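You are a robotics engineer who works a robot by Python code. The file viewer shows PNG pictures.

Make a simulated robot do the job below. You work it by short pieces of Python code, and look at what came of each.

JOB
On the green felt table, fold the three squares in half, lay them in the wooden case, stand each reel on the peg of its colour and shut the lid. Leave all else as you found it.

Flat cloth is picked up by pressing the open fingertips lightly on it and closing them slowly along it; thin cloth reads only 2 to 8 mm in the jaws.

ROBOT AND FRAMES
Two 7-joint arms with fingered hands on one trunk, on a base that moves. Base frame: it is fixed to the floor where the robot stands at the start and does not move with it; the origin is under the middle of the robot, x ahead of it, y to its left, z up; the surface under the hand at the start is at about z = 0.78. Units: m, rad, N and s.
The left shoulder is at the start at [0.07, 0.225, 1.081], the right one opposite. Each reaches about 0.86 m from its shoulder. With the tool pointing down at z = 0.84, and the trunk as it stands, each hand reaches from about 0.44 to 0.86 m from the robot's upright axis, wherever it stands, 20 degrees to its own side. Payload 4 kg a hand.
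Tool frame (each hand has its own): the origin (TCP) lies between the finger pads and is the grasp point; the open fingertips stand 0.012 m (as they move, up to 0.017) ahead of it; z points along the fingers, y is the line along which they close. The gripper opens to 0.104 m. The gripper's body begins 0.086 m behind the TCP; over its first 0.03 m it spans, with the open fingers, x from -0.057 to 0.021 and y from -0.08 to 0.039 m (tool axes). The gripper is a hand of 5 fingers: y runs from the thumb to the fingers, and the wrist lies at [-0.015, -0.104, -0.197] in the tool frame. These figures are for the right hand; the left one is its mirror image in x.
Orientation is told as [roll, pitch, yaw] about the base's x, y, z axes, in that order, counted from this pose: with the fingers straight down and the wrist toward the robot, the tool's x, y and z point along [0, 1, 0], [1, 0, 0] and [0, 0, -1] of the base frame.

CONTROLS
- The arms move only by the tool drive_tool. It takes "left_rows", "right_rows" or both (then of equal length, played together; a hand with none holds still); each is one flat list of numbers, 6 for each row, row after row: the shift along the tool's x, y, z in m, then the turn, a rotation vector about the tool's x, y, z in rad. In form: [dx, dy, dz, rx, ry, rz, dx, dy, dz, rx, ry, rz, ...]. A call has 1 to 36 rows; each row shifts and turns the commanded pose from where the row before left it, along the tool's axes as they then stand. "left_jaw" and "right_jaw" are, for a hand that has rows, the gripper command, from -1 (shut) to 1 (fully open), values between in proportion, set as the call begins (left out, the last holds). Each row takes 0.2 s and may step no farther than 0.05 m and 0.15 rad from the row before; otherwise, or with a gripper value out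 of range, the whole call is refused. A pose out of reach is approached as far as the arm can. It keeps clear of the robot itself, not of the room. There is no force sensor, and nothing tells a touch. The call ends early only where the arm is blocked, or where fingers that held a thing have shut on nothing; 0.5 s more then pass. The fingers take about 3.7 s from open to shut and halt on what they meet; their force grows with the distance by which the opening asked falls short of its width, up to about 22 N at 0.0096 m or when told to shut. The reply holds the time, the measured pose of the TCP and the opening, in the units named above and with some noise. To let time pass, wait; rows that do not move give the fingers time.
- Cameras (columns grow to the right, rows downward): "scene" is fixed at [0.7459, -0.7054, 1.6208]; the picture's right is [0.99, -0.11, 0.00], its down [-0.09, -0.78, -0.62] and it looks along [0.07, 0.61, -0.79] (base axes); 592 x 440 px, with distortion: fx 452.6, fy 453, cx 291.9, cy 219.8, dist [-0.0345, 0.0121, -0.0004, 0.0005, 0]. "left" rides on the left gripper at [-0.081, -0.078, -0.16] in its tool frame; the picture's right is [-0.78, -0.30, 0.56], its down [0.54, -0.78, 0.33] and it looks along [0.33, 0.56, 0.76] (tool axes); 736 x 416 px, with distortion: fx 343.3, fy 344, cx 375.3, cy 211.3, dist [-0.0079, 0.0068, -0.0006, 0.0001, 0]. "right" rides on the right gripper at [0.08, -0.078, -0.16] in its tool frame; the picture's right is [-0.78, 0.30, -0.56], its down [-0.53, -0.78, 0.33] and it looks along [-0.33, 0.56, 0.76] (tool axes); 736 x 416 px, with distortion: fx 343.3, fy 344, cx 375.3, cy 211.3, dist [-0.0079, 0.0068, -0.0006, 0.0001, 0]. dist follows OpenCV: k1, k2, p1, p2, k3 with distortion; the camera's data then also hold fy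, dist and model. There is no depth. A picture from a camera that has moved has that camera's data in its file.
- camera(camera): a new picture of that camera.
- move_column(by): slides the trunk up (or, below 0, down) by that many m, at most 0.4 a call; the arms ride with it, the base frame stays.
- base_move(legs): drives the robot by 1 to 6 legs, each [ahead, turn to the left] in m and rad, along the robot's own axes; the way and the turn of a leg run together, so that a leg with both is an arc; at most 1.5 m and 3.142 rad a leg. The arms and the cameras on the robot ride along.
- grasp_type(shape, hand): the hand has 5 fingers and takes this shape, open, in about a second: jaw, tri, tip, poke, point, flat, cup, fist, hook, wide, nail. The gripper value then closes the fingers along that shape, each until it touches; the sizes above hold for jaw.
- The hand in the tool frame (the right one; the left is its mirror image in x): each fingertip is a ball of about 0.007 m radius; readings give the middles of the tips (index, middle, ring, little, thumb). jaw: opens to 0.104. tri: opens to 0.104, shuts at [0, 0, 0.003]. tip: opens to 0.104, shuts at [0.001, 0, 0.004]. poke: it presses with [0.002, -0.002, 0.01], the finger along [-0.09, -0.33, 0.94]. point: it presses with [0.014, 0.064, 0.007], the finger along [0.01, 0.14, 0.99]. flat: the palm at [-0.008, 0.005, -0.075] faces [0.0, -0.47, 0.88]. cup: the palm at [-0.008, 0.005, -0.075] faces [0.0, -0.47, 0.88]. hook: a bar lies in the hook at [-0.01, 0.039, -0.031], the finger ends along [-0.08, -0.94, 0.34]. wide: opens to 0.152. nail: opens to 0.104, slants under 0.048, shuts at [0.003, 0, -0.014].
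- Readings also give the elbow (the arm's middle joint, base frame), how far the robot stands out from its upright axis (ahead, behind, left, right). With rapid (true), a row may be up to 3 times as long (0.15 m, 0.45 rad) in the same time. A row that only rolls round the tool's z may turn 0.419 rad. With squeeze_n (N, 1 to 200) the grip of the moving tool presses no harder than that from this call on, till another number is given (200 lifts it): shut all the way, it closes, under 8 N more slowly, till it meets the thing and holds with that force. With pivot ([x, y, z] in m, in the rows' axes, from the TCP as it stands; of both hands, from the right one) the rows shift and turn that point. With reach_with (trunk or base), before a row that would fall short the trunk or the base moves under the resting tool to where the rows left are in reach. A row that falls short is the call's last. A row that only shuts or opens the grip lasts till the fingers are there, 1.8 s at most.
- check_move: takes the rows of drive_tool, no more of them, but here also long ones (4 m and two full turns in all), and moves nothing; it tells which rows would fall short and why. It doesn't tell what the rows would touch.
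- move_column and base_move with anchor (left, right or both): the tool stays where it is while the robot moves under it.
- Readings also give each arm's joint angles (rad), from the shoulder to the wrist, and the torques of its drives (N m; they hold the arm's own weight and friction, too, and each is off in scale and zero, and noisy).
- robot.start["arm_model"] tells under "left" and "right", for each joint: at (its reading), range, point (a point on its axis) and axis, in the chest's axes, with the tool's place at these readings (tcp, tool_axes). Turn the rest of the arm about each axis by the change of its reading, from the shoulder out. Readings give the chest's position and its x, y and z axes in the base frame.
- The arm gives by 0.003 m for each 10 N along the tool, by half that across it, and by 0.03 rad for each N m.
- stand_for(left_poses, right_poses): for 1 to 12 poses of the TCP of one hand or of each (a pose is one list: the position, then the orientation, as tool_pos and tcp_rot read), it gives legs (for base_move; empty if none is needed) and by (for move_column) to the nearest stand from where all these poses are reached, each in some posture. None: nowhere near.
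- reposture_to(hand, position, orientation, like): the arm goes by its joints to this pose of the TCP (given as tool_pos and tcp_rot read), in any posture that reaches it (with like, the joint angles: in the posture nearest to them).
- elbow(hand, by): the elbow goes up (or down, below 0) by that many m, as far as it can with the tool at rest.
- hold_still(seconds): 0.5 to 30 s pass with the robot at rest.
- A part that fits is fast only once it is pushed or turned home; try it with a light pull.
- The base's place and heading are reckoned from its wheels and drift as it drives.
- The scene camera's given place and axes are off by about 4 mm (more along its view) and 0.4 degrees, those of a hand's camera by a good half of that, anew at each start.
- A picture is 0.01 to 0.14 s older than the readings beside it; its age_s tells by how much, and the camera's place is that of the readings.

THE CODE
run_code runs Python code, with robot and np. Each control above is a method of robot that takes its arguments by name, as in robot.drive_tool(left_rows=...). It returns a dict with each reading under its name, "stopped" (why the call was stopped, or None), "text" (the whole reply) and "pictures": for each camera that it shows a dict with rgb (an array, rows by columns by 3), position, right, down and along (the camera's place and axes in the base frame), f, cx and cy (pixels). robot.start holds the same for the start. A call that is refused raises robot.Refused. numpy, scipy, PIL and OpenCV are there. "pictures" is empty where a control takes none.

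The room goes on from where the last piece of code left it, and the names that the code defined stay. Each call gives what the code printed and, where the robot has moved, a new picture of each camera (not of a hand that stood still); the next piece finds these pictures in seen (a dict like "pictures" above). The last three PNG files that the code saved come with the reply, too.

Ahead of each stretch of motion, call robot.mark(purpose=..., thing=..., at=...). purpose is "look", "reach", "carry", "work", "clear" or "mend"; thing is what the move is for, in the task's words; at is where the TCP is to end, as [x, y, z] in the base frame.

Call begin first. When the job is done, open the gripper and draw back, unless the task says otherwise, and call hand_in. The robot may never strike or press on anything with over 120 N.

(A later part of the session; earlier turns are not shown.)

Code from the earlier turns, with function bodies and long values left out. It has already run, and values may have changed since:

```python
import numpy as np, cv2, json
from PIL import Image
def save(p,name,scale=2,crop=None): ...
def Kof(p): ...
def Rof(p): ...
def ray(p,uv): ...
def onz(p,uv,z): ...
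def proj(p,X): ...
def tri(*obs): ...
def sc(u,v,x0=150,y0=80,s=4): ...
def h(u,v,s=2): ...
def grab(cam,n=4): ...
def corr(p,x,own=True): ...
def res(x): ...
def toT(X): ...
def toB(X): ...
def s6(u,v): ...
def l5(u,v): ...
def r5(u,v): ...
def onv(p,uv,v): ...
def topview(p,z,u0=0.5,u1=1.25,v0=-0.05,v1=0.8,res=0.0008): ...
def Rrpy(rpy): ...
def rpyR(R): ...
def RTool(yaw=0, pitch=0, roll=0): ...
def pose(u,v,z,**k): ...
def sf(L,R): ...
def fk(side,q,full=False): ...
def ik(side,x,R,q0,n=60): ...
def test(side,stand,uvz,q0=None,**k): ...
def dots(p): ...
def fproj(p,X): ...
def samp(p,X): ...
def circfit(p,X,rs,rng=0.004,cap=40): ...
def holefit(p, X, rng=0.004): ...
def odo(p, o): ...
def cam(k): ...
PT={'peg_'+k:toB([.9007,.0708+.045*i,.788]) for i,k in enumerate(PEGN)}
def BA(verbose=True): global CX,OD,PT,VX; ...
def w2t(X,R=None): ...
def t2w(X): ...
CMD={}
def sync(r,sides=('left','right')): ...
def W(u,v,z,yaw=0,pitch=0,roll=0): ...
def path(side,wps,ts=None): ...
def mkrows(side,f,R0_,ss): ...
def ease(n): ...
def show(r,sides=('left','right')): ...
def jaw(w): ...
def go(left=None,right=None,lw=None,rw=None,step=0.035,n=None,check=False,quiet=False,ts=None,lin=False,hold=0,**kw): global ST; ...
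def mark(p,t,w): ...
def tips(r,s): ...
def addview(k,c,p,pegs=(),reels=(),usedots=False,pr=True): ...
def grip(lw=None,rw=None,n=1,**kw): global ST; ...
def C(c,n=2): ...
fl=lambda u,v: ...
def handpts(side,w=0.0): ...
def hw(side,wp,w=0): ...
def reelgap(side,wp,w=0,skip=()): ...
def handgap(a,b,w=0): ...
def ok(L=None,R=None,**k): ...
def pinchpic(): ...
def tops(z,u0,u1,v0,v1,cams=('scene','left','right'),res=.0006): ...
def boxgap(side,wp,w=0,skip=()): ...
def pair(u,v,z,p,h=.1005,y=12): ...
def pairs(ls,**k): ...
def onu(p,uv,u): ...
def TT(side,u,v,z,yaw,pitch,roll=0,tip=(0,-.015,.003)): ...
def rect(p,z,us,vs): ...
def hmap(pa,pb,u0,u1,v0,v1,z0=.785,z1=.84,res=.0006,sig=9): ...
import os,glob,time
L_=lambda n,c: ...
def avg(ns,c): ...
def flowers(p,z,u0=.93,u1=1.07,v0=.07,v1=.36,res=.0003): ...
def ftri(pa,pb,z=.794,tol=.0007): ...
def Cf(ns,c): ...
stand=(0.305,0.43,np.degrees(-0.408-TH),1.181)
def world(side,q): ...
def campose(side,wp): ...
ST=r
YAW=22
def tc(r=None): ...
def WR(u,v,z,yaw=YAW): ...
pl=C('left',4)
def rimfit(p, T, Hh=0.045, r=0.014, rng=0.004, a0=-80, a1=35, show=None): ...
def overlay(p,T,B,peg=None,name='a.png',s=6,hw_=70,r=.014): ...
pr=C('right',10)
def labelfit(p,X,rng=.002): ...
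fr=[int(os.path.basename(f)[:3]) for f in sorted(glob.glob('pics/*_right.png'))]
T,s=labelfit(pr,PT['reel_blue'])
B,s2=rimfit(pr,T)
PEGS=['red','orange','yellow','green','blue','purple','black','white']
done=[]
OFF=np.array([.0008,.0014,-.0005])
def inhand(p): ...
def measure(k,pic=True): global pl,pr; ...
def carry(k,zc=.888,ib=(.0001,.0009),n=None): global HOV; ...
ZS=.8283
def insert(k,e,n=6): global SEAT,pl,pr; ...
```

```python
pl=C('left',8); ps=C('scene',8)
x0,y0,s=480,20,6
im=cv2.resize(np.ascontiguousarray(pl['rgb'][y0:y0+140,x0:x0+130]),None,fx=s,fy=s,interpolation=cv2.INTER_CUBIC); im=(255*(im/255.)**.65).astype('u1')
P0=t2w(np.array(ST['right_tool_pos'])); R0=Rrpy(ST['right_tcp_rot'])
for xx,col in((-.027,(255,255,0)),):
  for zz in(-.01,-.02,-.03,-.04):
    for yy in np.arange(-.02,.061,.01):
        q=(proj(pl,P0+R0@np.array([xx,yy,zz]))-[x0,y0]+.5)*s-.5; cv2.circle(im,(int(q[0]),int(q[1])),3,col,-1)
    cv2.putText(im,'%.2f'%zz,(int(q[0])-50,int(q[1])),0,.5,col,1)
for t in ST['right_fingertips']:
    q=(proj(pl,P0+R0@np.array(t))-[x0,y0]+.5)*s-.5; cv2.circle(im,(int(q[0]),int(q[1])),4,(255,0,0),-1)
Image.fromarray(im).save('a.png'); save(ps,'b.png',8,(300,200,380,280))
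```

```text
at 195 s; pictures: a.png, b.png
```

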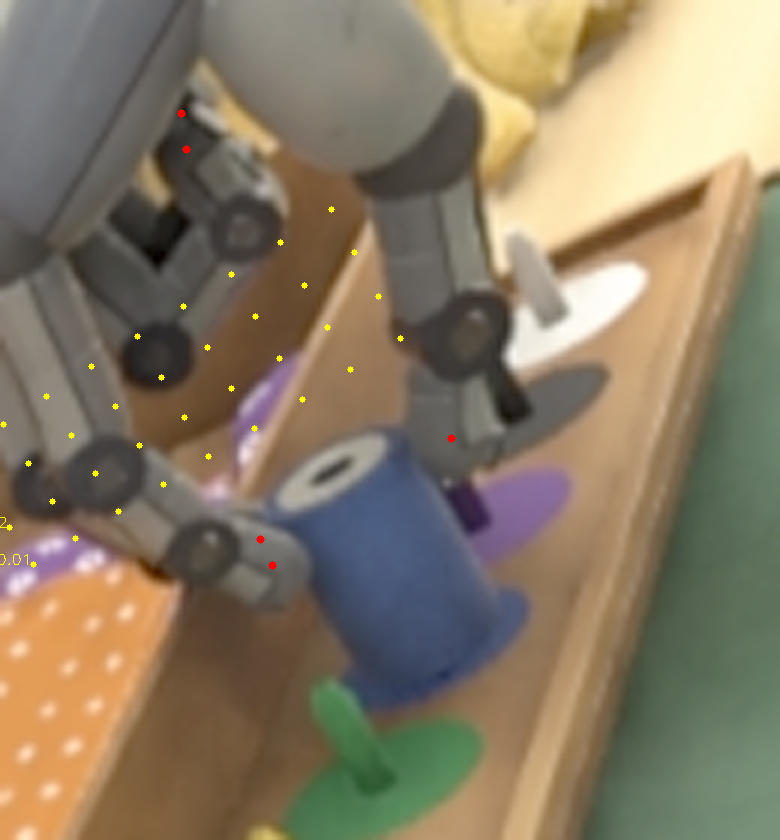

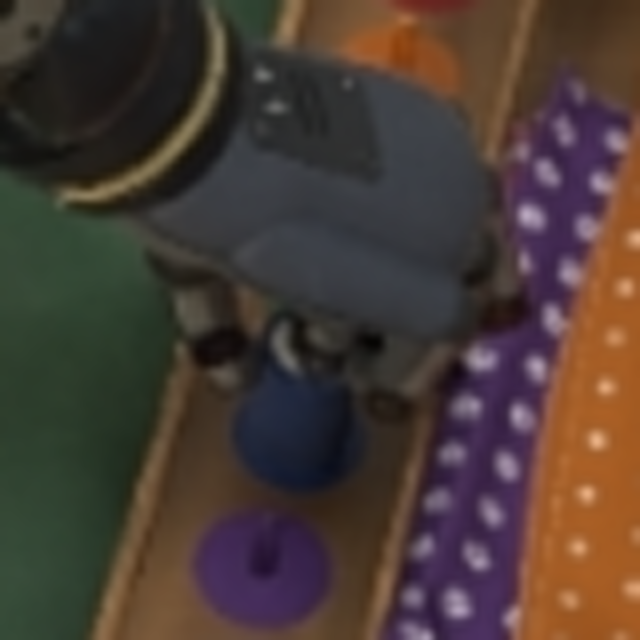

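```python
def reach(k,yaw,cur,zc=.853):
    global YAW,pr
    y0=YAW; YAW=yaw
    c=toT(PT['reel_'+k])+[-.0003,.0002,0]; yv=np.array([np.cos(np.radians(yaw)),np.sin(np.radians(yaw)),0]); t_=c-.0006*yv
    a=toT(t2w(CMD['right'][0]))-OFF; d=t_-a
    ws=[WR(a[0]-.002,a[1],.846,y0),WR(a[0]+.25*d[0],a[1]+.25*d[1],zc+.008,y0+.25*(yaw-y0)),WR(a[0]+.85*d[0],a[1]+.85*d[1],zc+.002,y0+.85*(yaw-y0)),WR(t_[0],t_[1],.838,yaw),WR(t_[0],t_[1],.819,yaw)]
    o=ok(None,ws); assert o[0],o
    mark('clear',cur+' reel',ws[0]); grip(None,.031,n=1); done.append(cur)
    mark('reach',k+' reel',ws[-1]); go(None,ws,rw=.039,step=.028)
    pr=C('right',4); T,s=labelfit(pr,PT['reel_'+k],.003)
    print(' reel-nominal',np.round((toT(T)-c)*1000,1)[:2],s,'tip radii',np.round(np.linalg.norm((tips(ST,'right')[[0,1,4]]-toT(T))[:,:2],axis=1),4))
    return T,s
def WR(u,v,z,yaw=None): return W(u+OFF[0],v+OFF[1],z+OFF[2],YAW if yaw is None else yaw,0)
for yw in(8,12,16):
    X=toT(PT['peg_white']); print(yw,np.round(test('right',stand,[X[0],X[1],.828],ST['right_joint angles'],yaw=yw,pitch=0)[0],2))
reach('white',14,'blue')
```

```text
8 [ 1.29  1.08 -1.67  1.56 -2.06  0.65 -2.56]
12 [ 1.32  1.08 -1.7   1.54 -1.97  0.61 -2.69]
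16 [ 1.33  1.08 -1.71  1.52 -1.86  0.59 -2.84]
right t 196.7 at [0.9007 0.2042 0.8286] err [-0.3 -1.6  0.8] rot [-0.004  0.01   0.003] w 0.0297 q [1.063, 0.871, -1.328, 1.627, -2.169, 0.843, -2.688] el [ 0.57 -0.05  1.07]
right t 199.0 at [0.8053 0.075  0.819 ] err [ 0.4 -1.9  0.5] rot [-0.002  0.009  0.   ] w 0.0368 q [0.906, 1.3, -1.318, 1.876, -2.189, 0.672, -2.602] el [ 0.46 -0.12  1.12]
 reel-nominal [1.6 1.5] (0.0115, 20) tip radii [0.026  0.0271 0.0297]
at 199 s; pictures: scene, right
```

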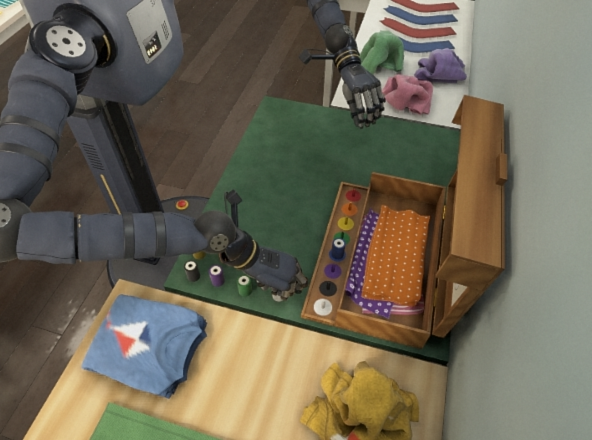

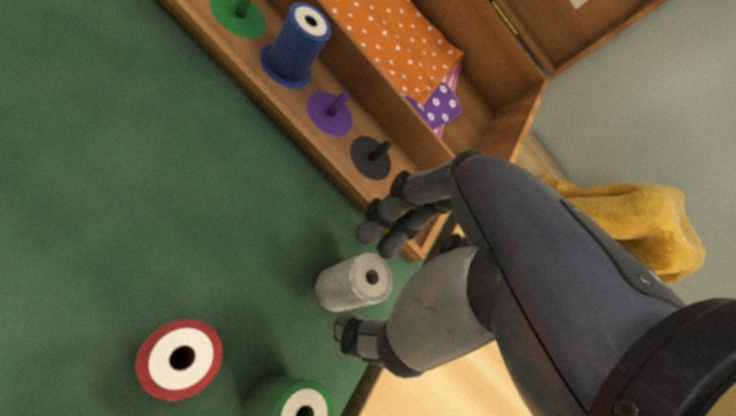

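```python
_lf=labelfit
def labelfit(p,X,rng=.002):
    T,s=_lf(p,X,rng); H_,s2=holefit(p,X,rng)
    return (T,s) if s[1]>35 and np.linalg.norm(T-H_)<.0008 else (H_,('hole',round(s2)))
T,s=labelfit(pr,PT['reel_white'],.003); rad=np.linalg.norm((tips(ST,'right')[[0,1,4]]-toT(T))[:,:2],axis=1); print(np.round((toT(T)-toT(PT['reel_white']))*1000,1),s,np.round(rad,4))
B,s2=rimfit(pr,T); print('ref tilt',np.round((toT(B)-toT(T))*1000,1),s2)
def take(k):
    global pr
    grip(None,0,n=1,squeeze_n=6); w=ST['right_gripper_width']; pr=C('right',6); T,B,B0,s,s2=inhand(pr)
    print(' top-tcp',np.round((toT(T)-tc())*1000,1),s,'tilt',np.round((toT(B0)-toT(T))*1000,1)[:2],round(s2,1))
    assert .017<w<.028 and np.linalg.norm((toT(T)-tc())[:2])<.003
    ib=(toT(B0)-tc())[:2]; it=(toT(T)-tc())[:2]
    return ib if np.linalg.norm(ib-it)<.002 else it
assert np.ptp(rad)<.003
ib=take('white'); OFF=np.array([.0004,.0013,-.0005])
carry('white',zc=.87,ib=ib)
e,et=measure('white')
```

```text
[-0.5  0.1  0. ] ('hole', 112) [0.0284 0.0288 0.0276]
ref tilt [  1.5  -0.4 -45. ] 6.639879185525586
right t 200.3 at [0.8053 0.0746 0.8194] err [ 0.5 -2.3  0.9] rot [-0.002  0.007  0.   ] w 0.0207 q [0.908, 1.302, -1.318, 1.876, -2.189, 0.672, -2.604] el [ 0.46 -0.12  1.12]
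 top-tcp [0.3 1.3 4.6] ('hole', 105) tilt [-0.9 -0.8] 6.8
right t 201.9 at [0.9015 0.0703 0.8585] err [ 0.4 -1.5  0.5] rot [-0.002  0.009  0.002] w 0.0186 q [1.1, 1.093, -1.299, 1.56, -1.95, 0.799, -2.868] el [ 0.52 -0.09  1.11]
   disc yellow [-0.   0.2] 6.2   disc green [-0.2  0.1] 6.8   disc purple [-0.1  0.2] 6.4   disc black [-0.3  0.2] 8.1
 top-tcp [-0.8  1.3  4.6] ('hole', 83) tilt [ 0.2 -1.7] 5.7 -> peg-bottom [-0.7  1.2] peg-top [-0.4 -0.6]
at 202 s; pictures: scene, right, a.png
```

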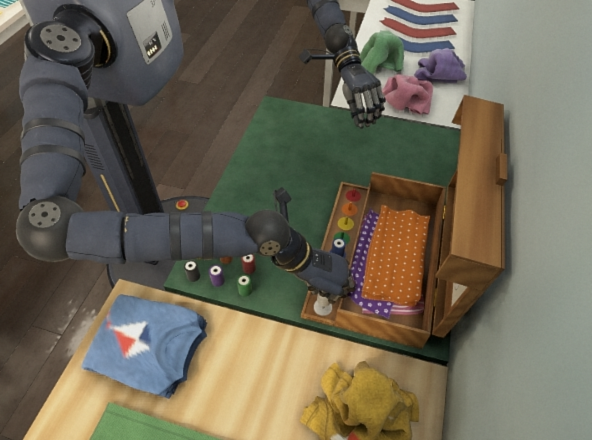

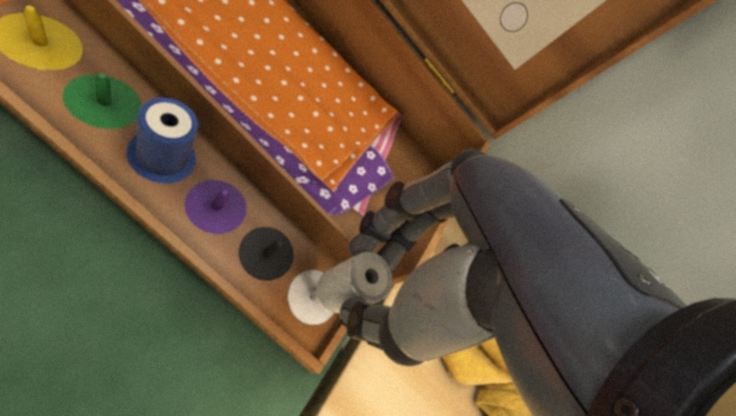

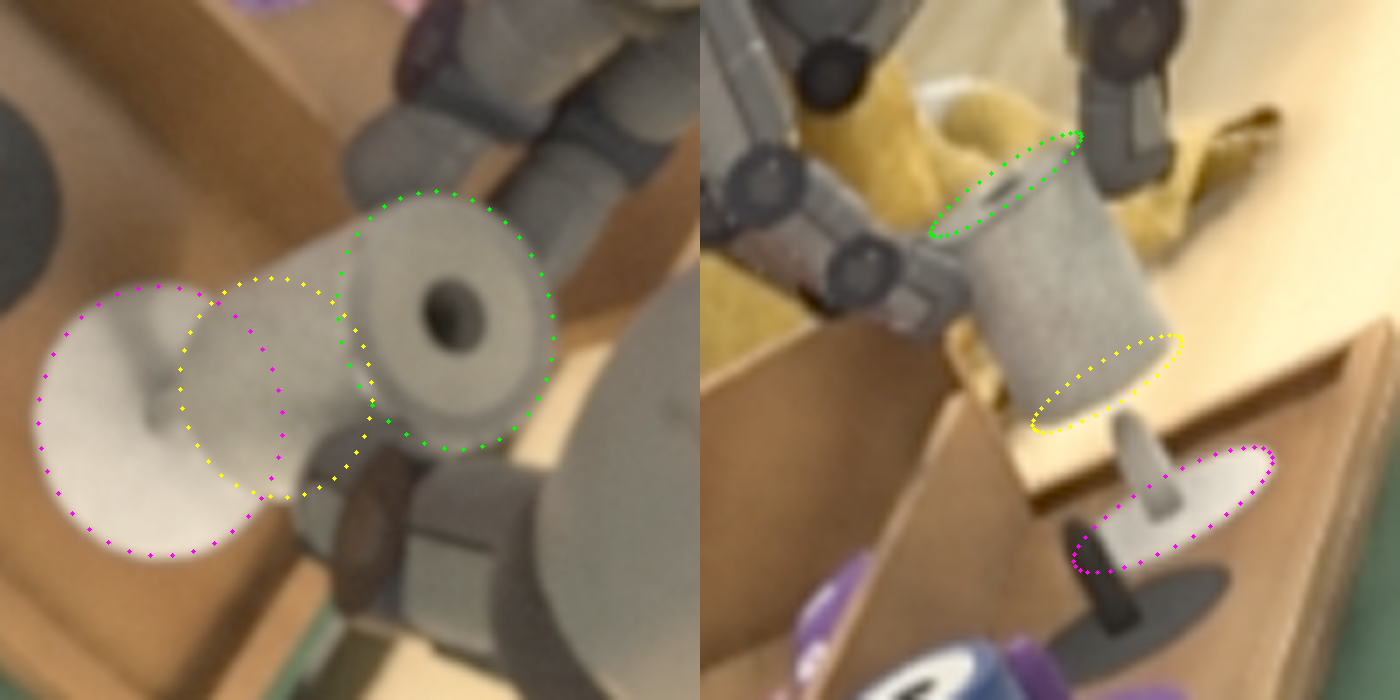

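```python
print(ST['right_fingertips'])
insert('white',[-.0008,.0008])
print(ST['right_fingertips'])
```

```text
[[0.0087, 0.0171, 0.005], [-0.0093, 0.0184, 0.0041], [-0.0247, -0.0045, -0.0645], [-0.0369, -0.0065, -0.071], [-0.0013, -0.0192, 0.0036]]
right t 203.4 at [0.9007 0.0709 0.8282] err [ 0.5 -1.6  0.4] rot [-0.002  0.009  0.   ] w 0.0186 q [1.051, 1.07, -1.314, 1.525, -1.983, 0.737, -2.859] el [ 0.52 -0.09  1.1 ]
 top-tcp [-0.6  1.1  4.6] ('hole', 100) tilt [-5.7  1.4] peg-top [  0.3  -1.3 -44.2]
[[0.0087, 0.0171, 0.005], [-0.0093, 0.0184, 0.0041], [-0.0247, -0.0045, -0.0645], [-0.0369, -0.0065, -0.071], [-0.0013, -0.0192, 0.0036]]
at 203 s; pictures: scene, right, a.png
```

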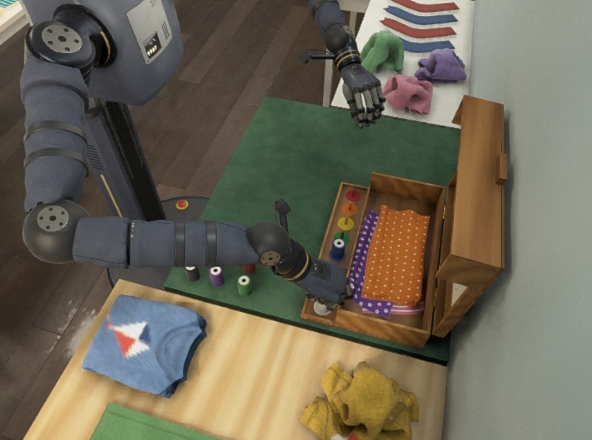

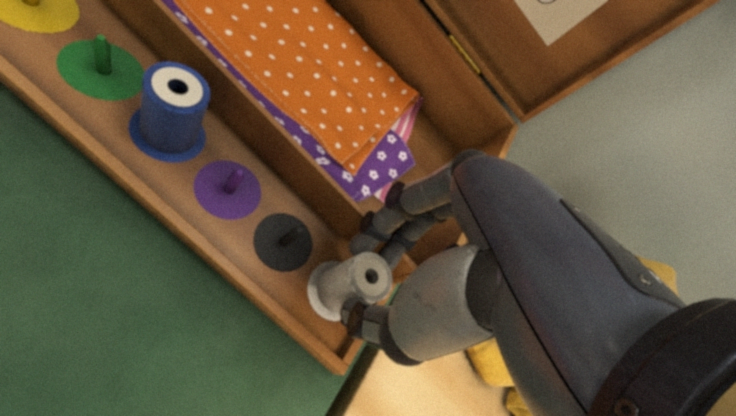

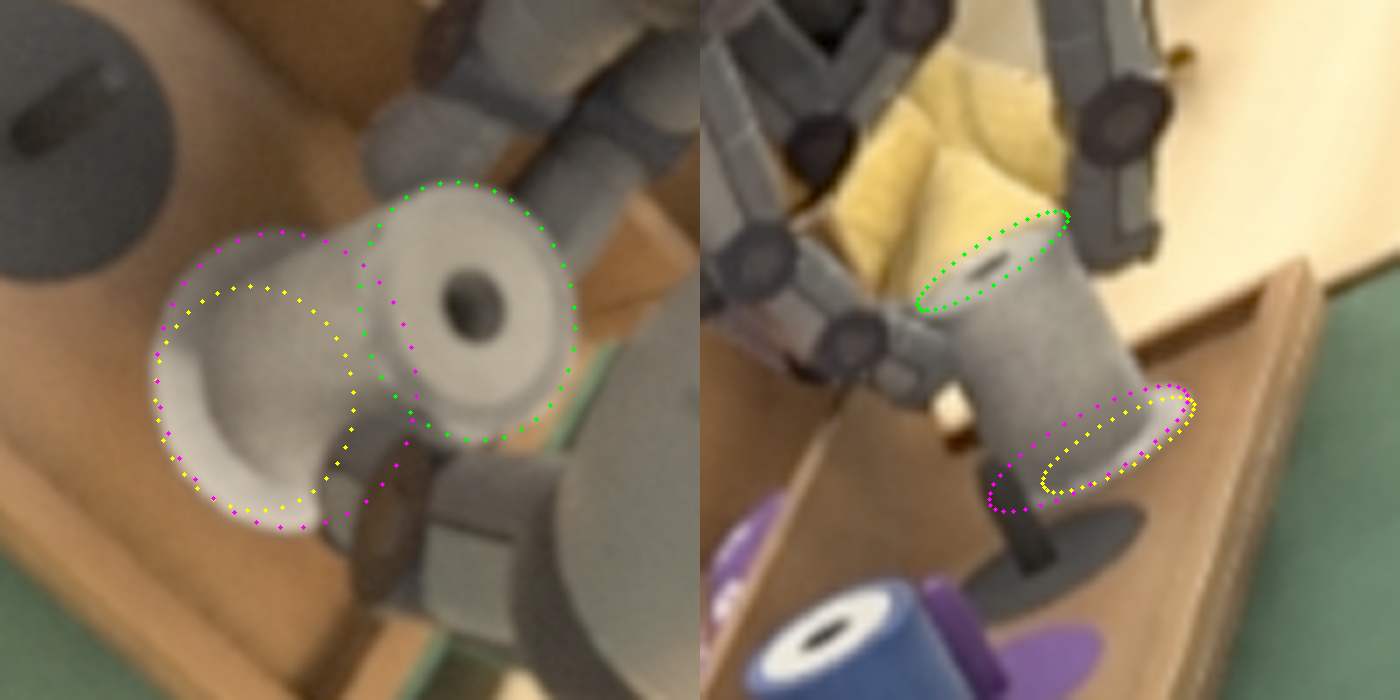

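```python
def carry(k,zc=.878,ib=(.0001,.0009),n=None,yaw=None):
    global HOV,YAW
    y0=YAW; yaw=y0 if yaw is None else yaw; YAW=yaw
    a=toT(t2w(CMD['right'][0]))-OFF; p=toT(PT['peg_'+k])+[-.0002-ib[0],.0002-ib[1],0]; d=p-a; sn=d[1]/np.linalg.norm(d[:2])
    HOV=np.array([p[0],p[1],.8585])
    ws=[WR(a[0]+.015*d[0],a[1]+.015*d[1],.862,y0),WR(a[0]+.25*d[0],a[1]+.3*d[1],zc,y0+.3*(yaw-y0)),WR(p[0]-.033,p[1]-.016*sn,zc-.003,y0+.9*(yaw-y0)),WR(*HOV)]
    o=ok(None,ws); assert o[0],o
    mark('carry',k+' reel',WR(p[0],p[1],ZS)); return go(None,ws,n=n,step=.03)
def fetch(k,yaw,cur,yaw2=None):
    T,s=reach(k,yaw,cur)
    rad=np.linalg.norm((tips(ST,'right')[[0,1,4]]-toT(T))[:,:2],axis=1)
    assert np.ptp(rad)<.0035 and s[1]>25,(rad,s)
    ib=take(k); carry(k,ib=ib,yaw=yaw2); return measure(k)
OFF=np.array([.0005,.0014,-.0005])
e,et=fetch('red',22,'white')
```

```text
right t 204.9 at [0.9007 0.0711 0.8287] err [ 0.4 -1.5  0.9] rot [-0.002  0.007  0.   ] w 0.0276 q [1.051, 1.07, -1.314, 1.525, -1.984, 0.737, -2.857] el [ 0.52 -0.09  1.1 ]
right t 207.6 at [0.7223 0.1207 0.8189] err [-0.6 -1.9  0.4] rot [-0.004  0.007 -0.004] w 0.0373 q [0.822, 1.429, -1.363, 2.164, -2.386, 0.639, -2.47] el [ 0.42 -0.13  1.14]
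 reel-nominal [-0.2 -0.1] (0.0105, 63) tip radii [0.0267 0.0273 0.0286]
right t 208.9 at [0.7225 0.1202 0.819 ] err [-0.4 -2.3  0.5] rot [-0.004  0.007 -0.004] w 0.0207 q [0.822, 1.429, -1.361, 2.164, -2.386, 0.639, -2.471] el [ 0.42 -0.13  1.14]
 top-tcp [1.5 1.  4.6] (0.0105, 59) tilt [-1.1 -0.6] 4.7
right t 212.2 at [0.8997 0.385  0.8581] err [-1.  -1.6  0.1] rot [-0.004  0.009 -0.002] w 0.0205 q [1.127, 0.466, -1.342, 1.604, -2.402, 1.122, -2.354] el [0.65 0.06 1.06]

 top-tcp [0.6 0.3 4.6] (0.0105, 56) tilt [-0.8  0.4] 4.1 -> peg-bottom [ 1.  -0.1] peg-top [0.2 0.3]
at 212 s; pictures: scene, right, a.png
```

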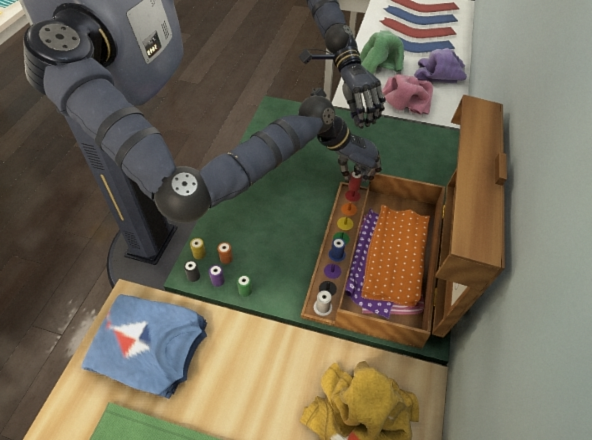

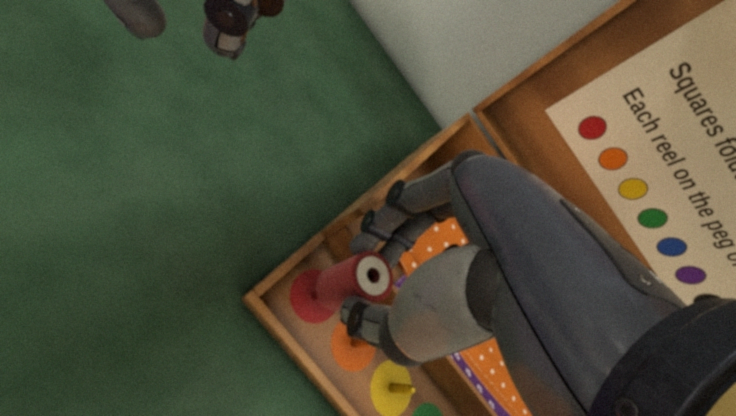

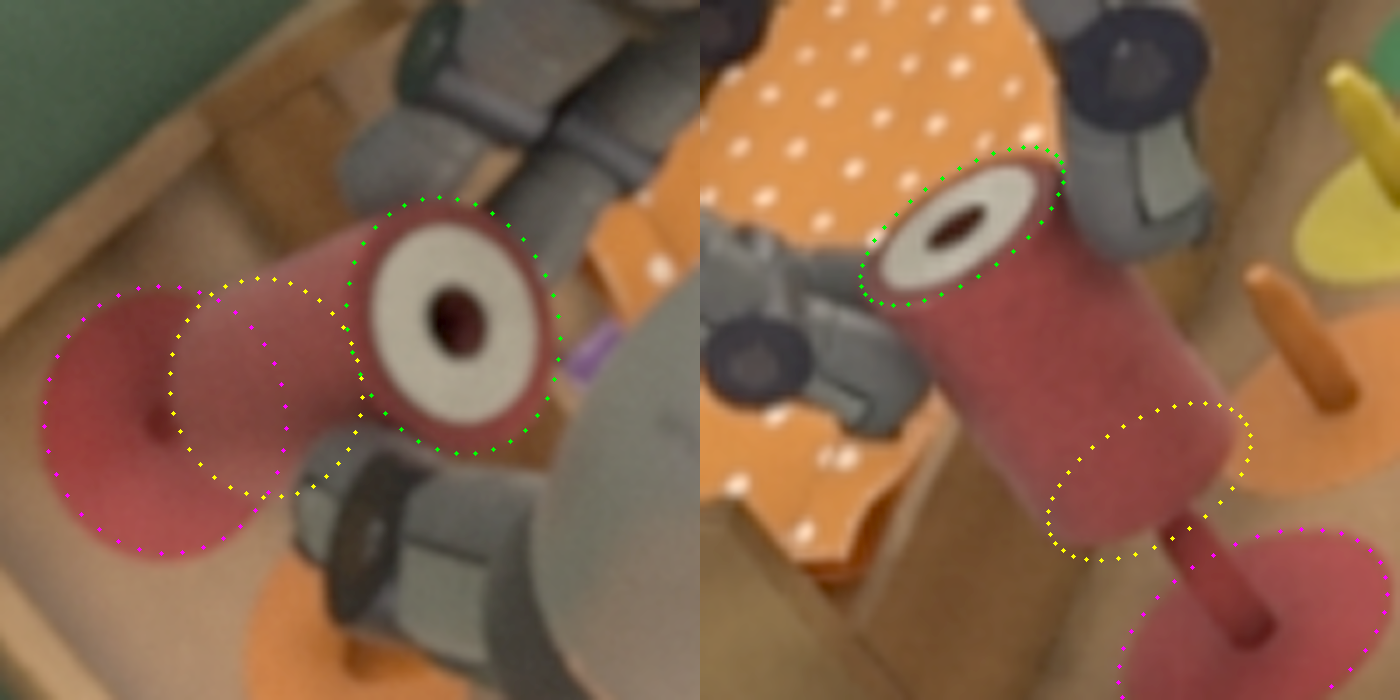

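```python
ZS=.828
d=insert('red',[.0007,0]); print(d)
```

```text
right t 213.6 at [0.8997 0.3854 0.8276] err [-1.7 -1.2  0.1] rot [-0.004  0.007 -0.002] w 0.0205 q [1.086, 0.456, -1.367, 1.562, -2.447, 1.065, -2.347] el [0.64 0.06 1.04]
 top-tcp [0.6 0.6 4.6] (0.0105, 58) tilt [-6.1  2.4] peg-top [  0.5  -0.6 -43.6]
0.0007476612049563113
at 214 s; pictures: scene, right, a.png
```

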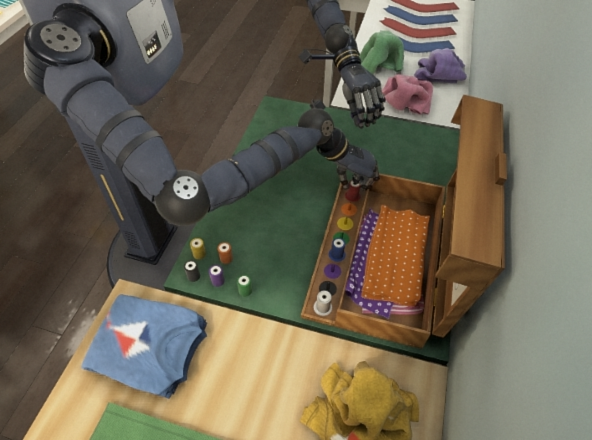

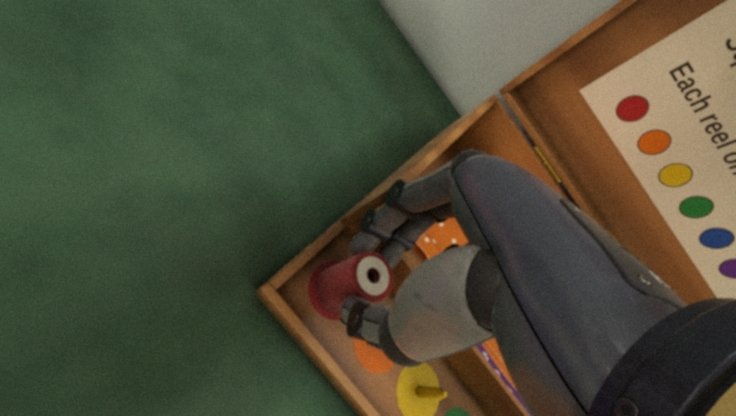

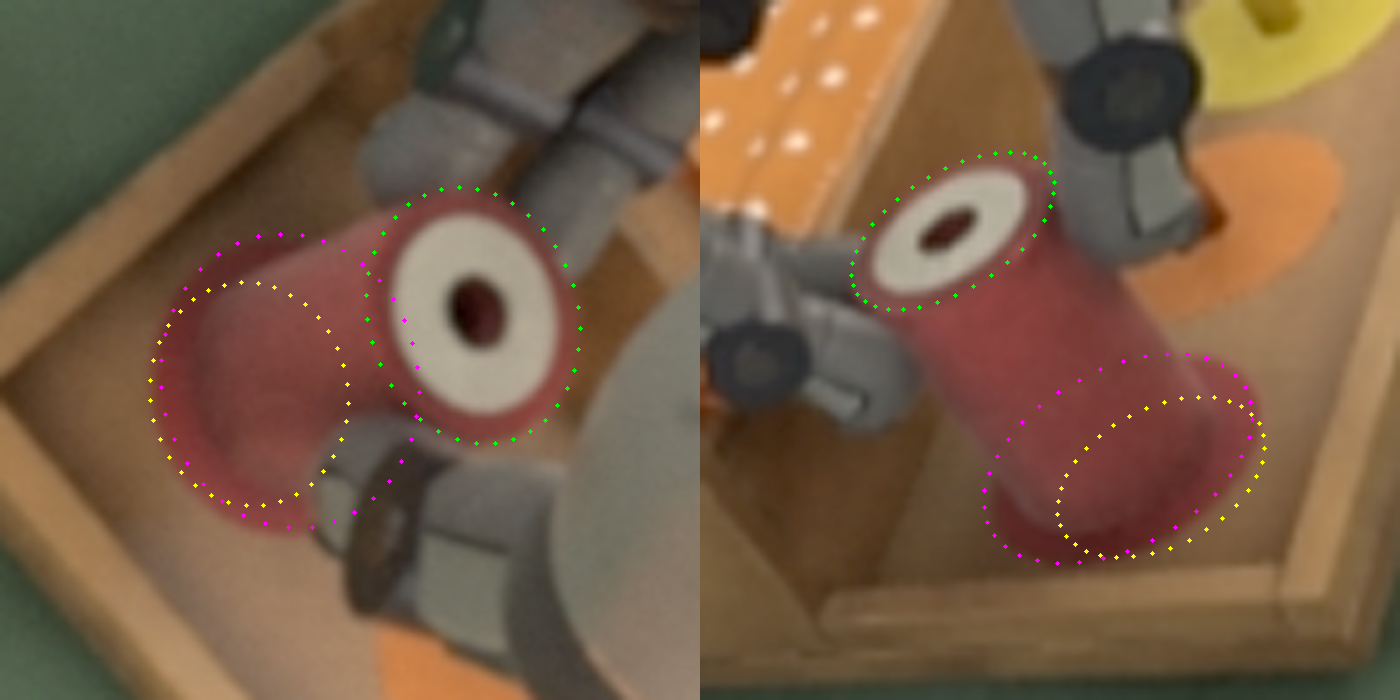

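```python
OFF=np.array([.0007,.0017,-.0004])
e,et=fetch('green',20,'red')
```

```text
right t 214.7 at [0.8996 0.3852 0.828 ] err [-1.8 -1.4  0.5] rot [-0.003  0.005 -0.002] w 0.0299 q [1.086, 0.456, -1.367, 1.564, -2.447, 1.065, -2.346] el [0.64 0.06 1.04]
right t 218.4 at [0.7332 0.0656 0.8192] err [-0.4 -2.7  0.6] rot [-0.004  0.005  0.005] w 0.0384 q [0.845, 1.501, -1.377, 2.047, -2.18, 0.522, -2.681] el [ 0.4  -0.13  1.16]
 reel-nominal [-0.4 -0.1] (0.0105, 80) tip radii [0.0282 0.0287 0.0287]
right t 219.7 at [0.7336 0.0655 0.8192] err [-0.  -2.7  0.6] rot [-0.004  0.005  0.005] w 0.0214 q [0.845, 1.501, -1.377, 2.047, -2.18, 0.522, -2.683] el [ 0.4  -0.13  1.16]
 top-tcp [-0.6  1.3  4.6] (0.011, 73) tilt [-0.2 -1.2] 4.0
right t 222.3 at [0.9021 0.2506 0.8584] err [ 0.1 -1.9  0.3] rot [-0.004  0.007  0.005] w 0.0214 q [1.098, 0.784, -1.297, 1.682, -2.253, 0.99, -2.539] el [ 0.59 -0.03  1.07]
   disc orange [0.3 2. ] 5.2   disc yellow [-0.2  2. ] 6.2
 top-tcp [-0.7  1.2  4.6] (0.0105, 54) tilt [-0.5 -1. ] 4.9 -> peg-bottom [-0.2  1.8] peg-top [-0.7  0.8]
at 222 s; pictures: scene, right, a.png
```

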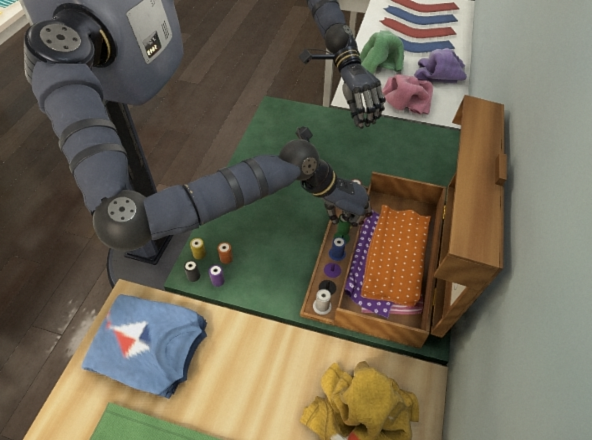

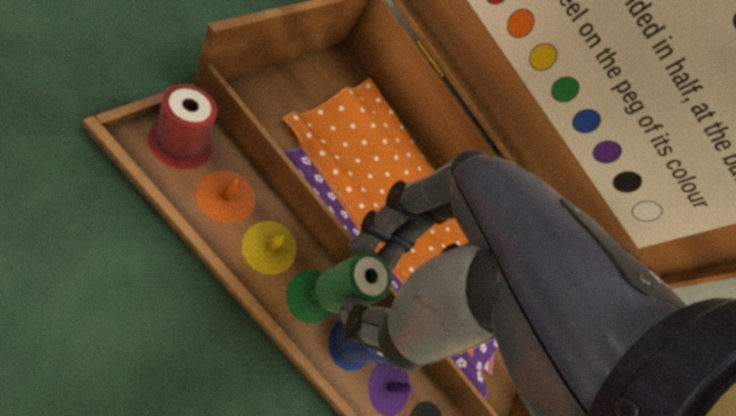

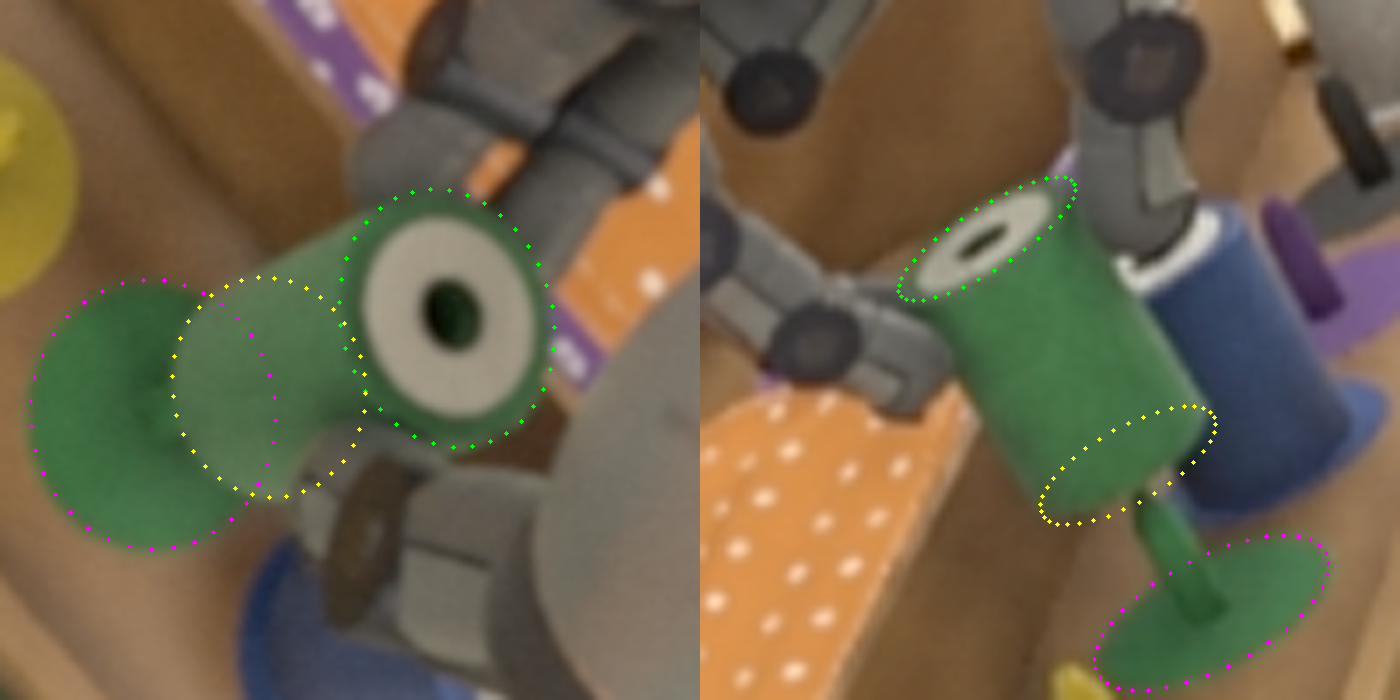

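```python
ps=C('scene',10)
for nm,p,ks in(('s',ps,('purple','black')),('l',pl,('orange','yellow','green','red')),('r',pr,('orange','yellow','green'))):
  for k in ks:
    X,b=circfit(p,PT['peg_'+k],[.018,.0185,.019]); print(nm,k,np.round((toT(X)-toT(PT['peg_'+k]))*1000,1)[:2],b[0],end=' | ')
  print()
for nm,p,ks in(('s',ps,('white','blue')),('r',pr,('red',))):
  for k in ks:
    X,b=holefit(p,PT['peg_'+k]+[0,0,.043],.006); print(nm,k,'top',np.round((toT(X)-toT(PT['peg_'+k]))*1000,1)[:2],round(b),end=' | ')
fs_=[int(os.path.basename(f)[:3]) for f in sorted(glob.glob('pics/*_scene.png'))]; print(fs_[-30:])
old=avg([820,821,822,823,824,825],'scene').astype(int); new=ps['rgb'].astype(int)
d=np.clip(128+2*(new-old),0,255).astype('u1'); save(d,'a.png',4,(280,80,520,360))
```

```text
s purple [-1.4  1.5] 0.0185 | s black [-2.   2.2] 0.0185 | 
l orange [-0.1  1.9] 0.0185 | l yellow [-0.1  2.6] 0.019 | l green [-0.4  3.3] 0.019 | l red [0.9 3.1] 0.019 | 
r orange [0.3 2. ] 0.019 | r yellow [-0.2  2. ] 0.019 | r green [-0.8  2.1] 0.0185 | 
s white top [-1.7  2.8] 119 | s blue top [-0.5  2.7] 93 | r red top [1.1 2.7] 172 | [791, 807, 809, 820, 821, 822, 823, 824, 825, 827, 833, 857, 869, 878, 879, 880, 881, 882, 883, 884, 885, 893, 914, 926, 955, 967, 996, 997, 998, 999]
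at 222 s; pictures: a.png
```

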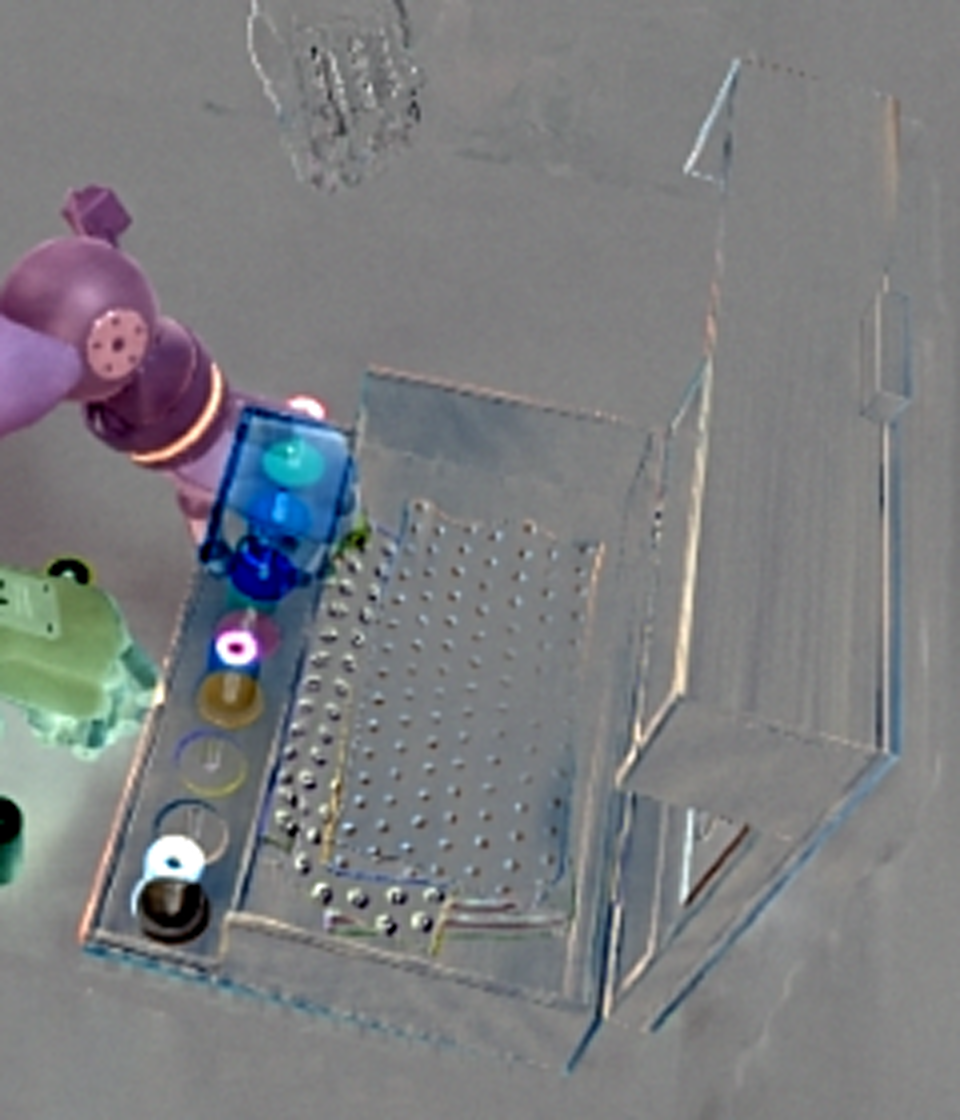

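```python
for k in PEGS:
    X=toT(PT['peg_'+k]); PT['peg_'+k]=toB(X+[-.0005+(X[1]-.2506)*.0102,.0019,0])
d=insert('green',[-.001,.0015]); print(d)
```

```text
right t 223.8 at [0.9004 0.2523 0.8276] err [-0.5 -1.7  0. ] rot [-0.004  0.007  0.005] w 0.0214 q [1.049, 0.766, -1.316, 1.649, -2.306, 0.934, -2.525] el [ 0.59 -0.02  1.06]
 top-tcp [-0.6  1.2  4.6] (0.0105, 55) tilt [-5.2  0.9] peg-top [  0.4  -1.  -43.6]
0.0010521157199894669
at 224 s; pictures: scene, right, a.png
```

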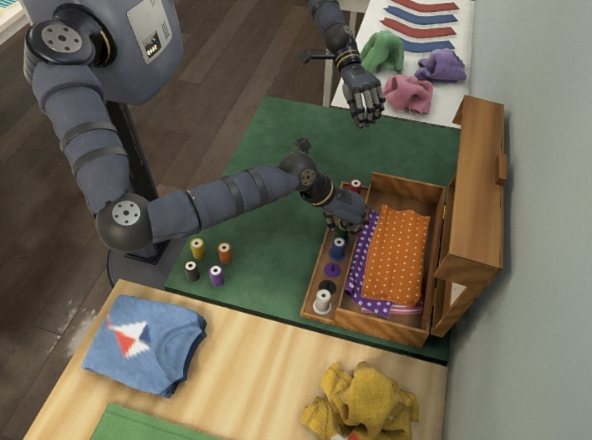

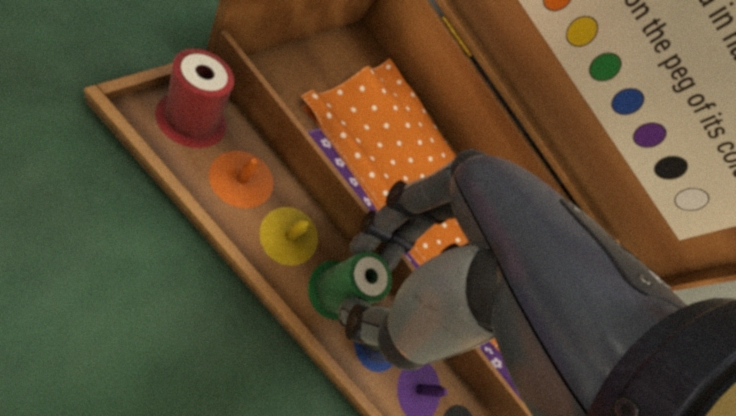

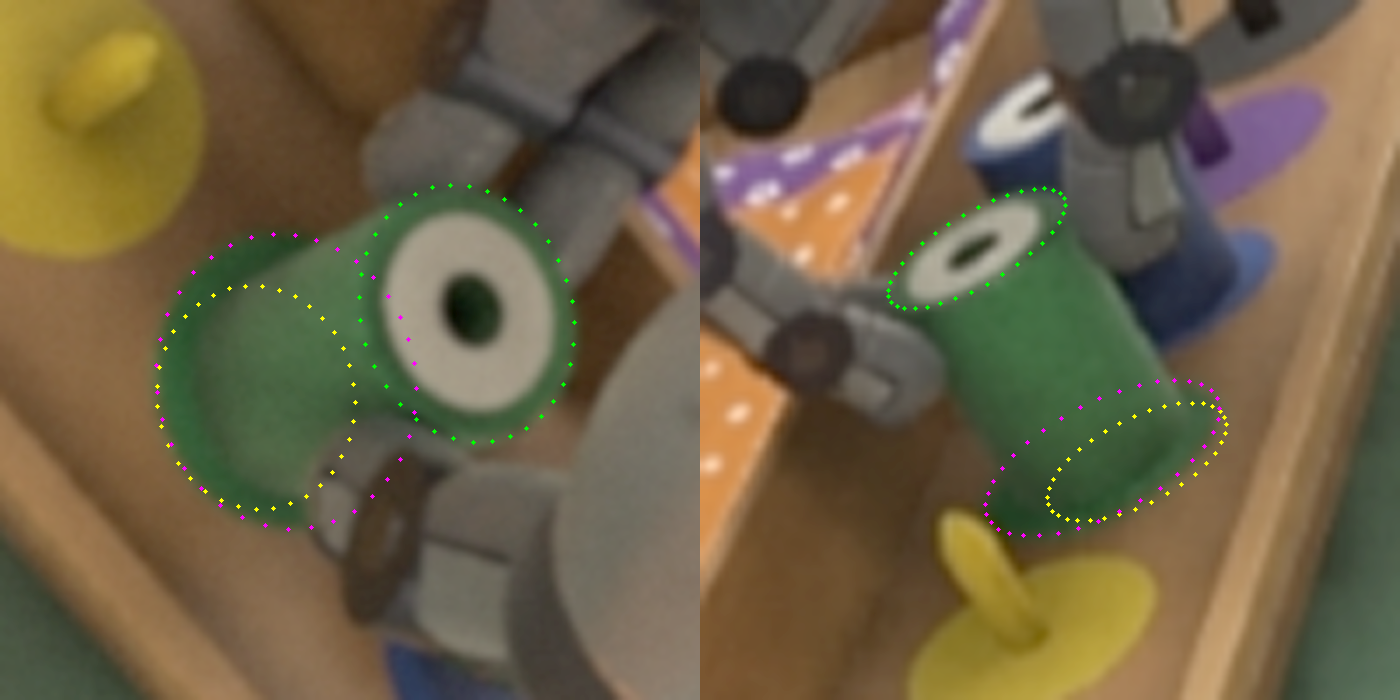

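```python
OFF=np.array([.0007,.0019,-.0004])
e,et=fetch('orange',26,'green')
```

```text
right t 225.1 at [0.9002 0.2522 0.8281] err [-0.7 -1.8  0.5] rot [-0.004  0.005  0.005] w 0.0304 q [1.049, 0.766, -1.316, 1.649, -2.306, 0.934, -2.525] el [ 0.59 -0.02  1.06]
right t 228.0 at [0.6647 0.1304 0.819 ] err [-0.6 -3.1  0.4] rot [0.002 0.009 0.001] w 0.0384 q [0.735, 1.546, -1.396, 2.307, -2.522, 0.565, -2.409] el [ 0.39 -0.13  1.16]
 reel-nominal [-0.1 -0. ] (0.0105, 54) tip radii [0.0265 0.0281 0.0281]
right t 229.5 at [0.6649 0.1304 0.8193] err [-0.4 -3.1  0.7] rot [0.002 0.009 0.001] w 0.02 q [0.737, 1.546, -1.395, 2.309, -2.52, 0.567, -2.409] el [ 0.39 -0.13  1.16]
 top-tcp [-2.3 -0.1  4.6] (0.0105, 56) tilt [0.1 0.2] 5.7
right t 232.8 at [0.903  0.3428 0.858 ] err [-1.  -1.5 -0.1] rot [0.001 0.012 0.001] w 0.0212 q [1.108, 0.574, -1.304, 1.618, -2.3, 1.049, -2.529] el [0.63 0.03 1.06]

 top-tcp [-2.6  0.5  4.6] (0.0105, 45) tilt [ 0.2 -0.9] 5.3 -> peg-bottom [0.3 0.3] peg-top [ 0.5 -0.7]
at 233 s; pictures: scene, right, a.png
```

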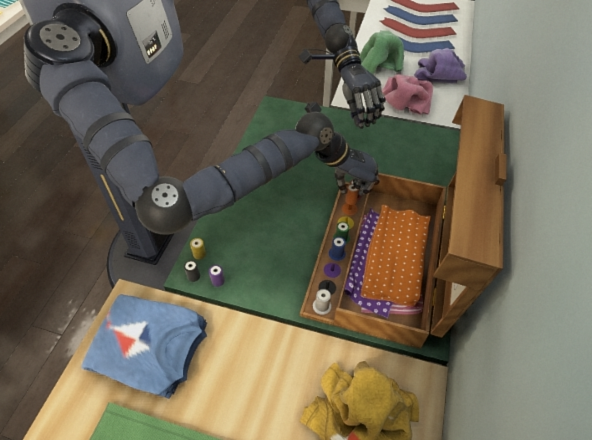

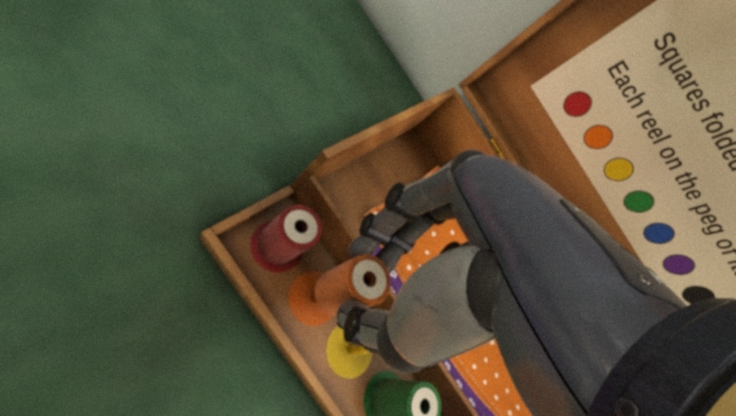

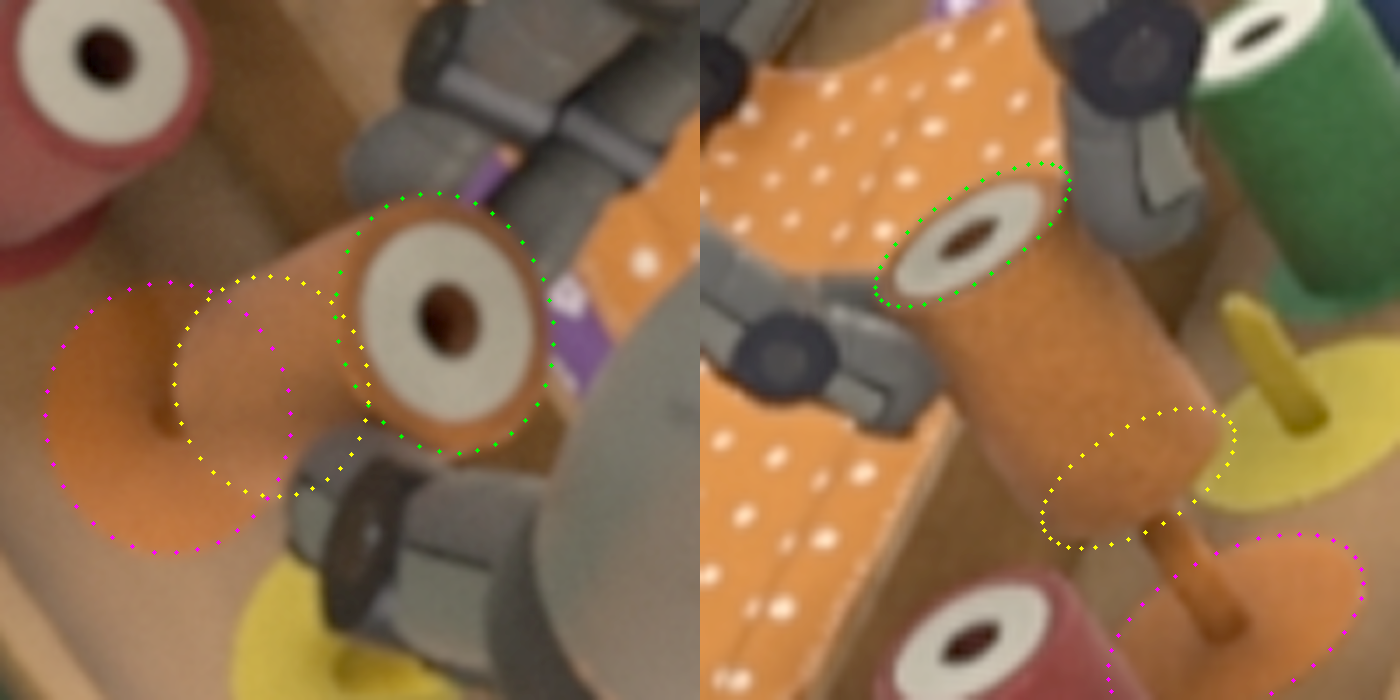

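```python
d=insert('orange',[.0005,.0001]); print(d); print(np.round(tips(ST,'right')[[0,1,4]],4))
```

```text
right t 234.5 at [0.9038 0.3418 0.8276] err [-0.6 -2.6  0. ] rot [0.002 0.01  0.001] w 0.0189 q [1.065, 0.564, -1.325, 1.574, -2.34, 0.988, -2.529] el [0.63 0.03 1.04]
 top-tcp [-2.6  0.6  4.6] (0.0105, 46) tilt [-0.1 -0.4] peg-top [ -0.1  -0.  -43.6]
7.376603231132337e-05
[[0.9133 0.3579 0.8225]
 [0.9212 0.3415 0.823 ]
 [0.8846 0.333  0.8243]]
at 235 s; pictures: scene, right, a.png
```

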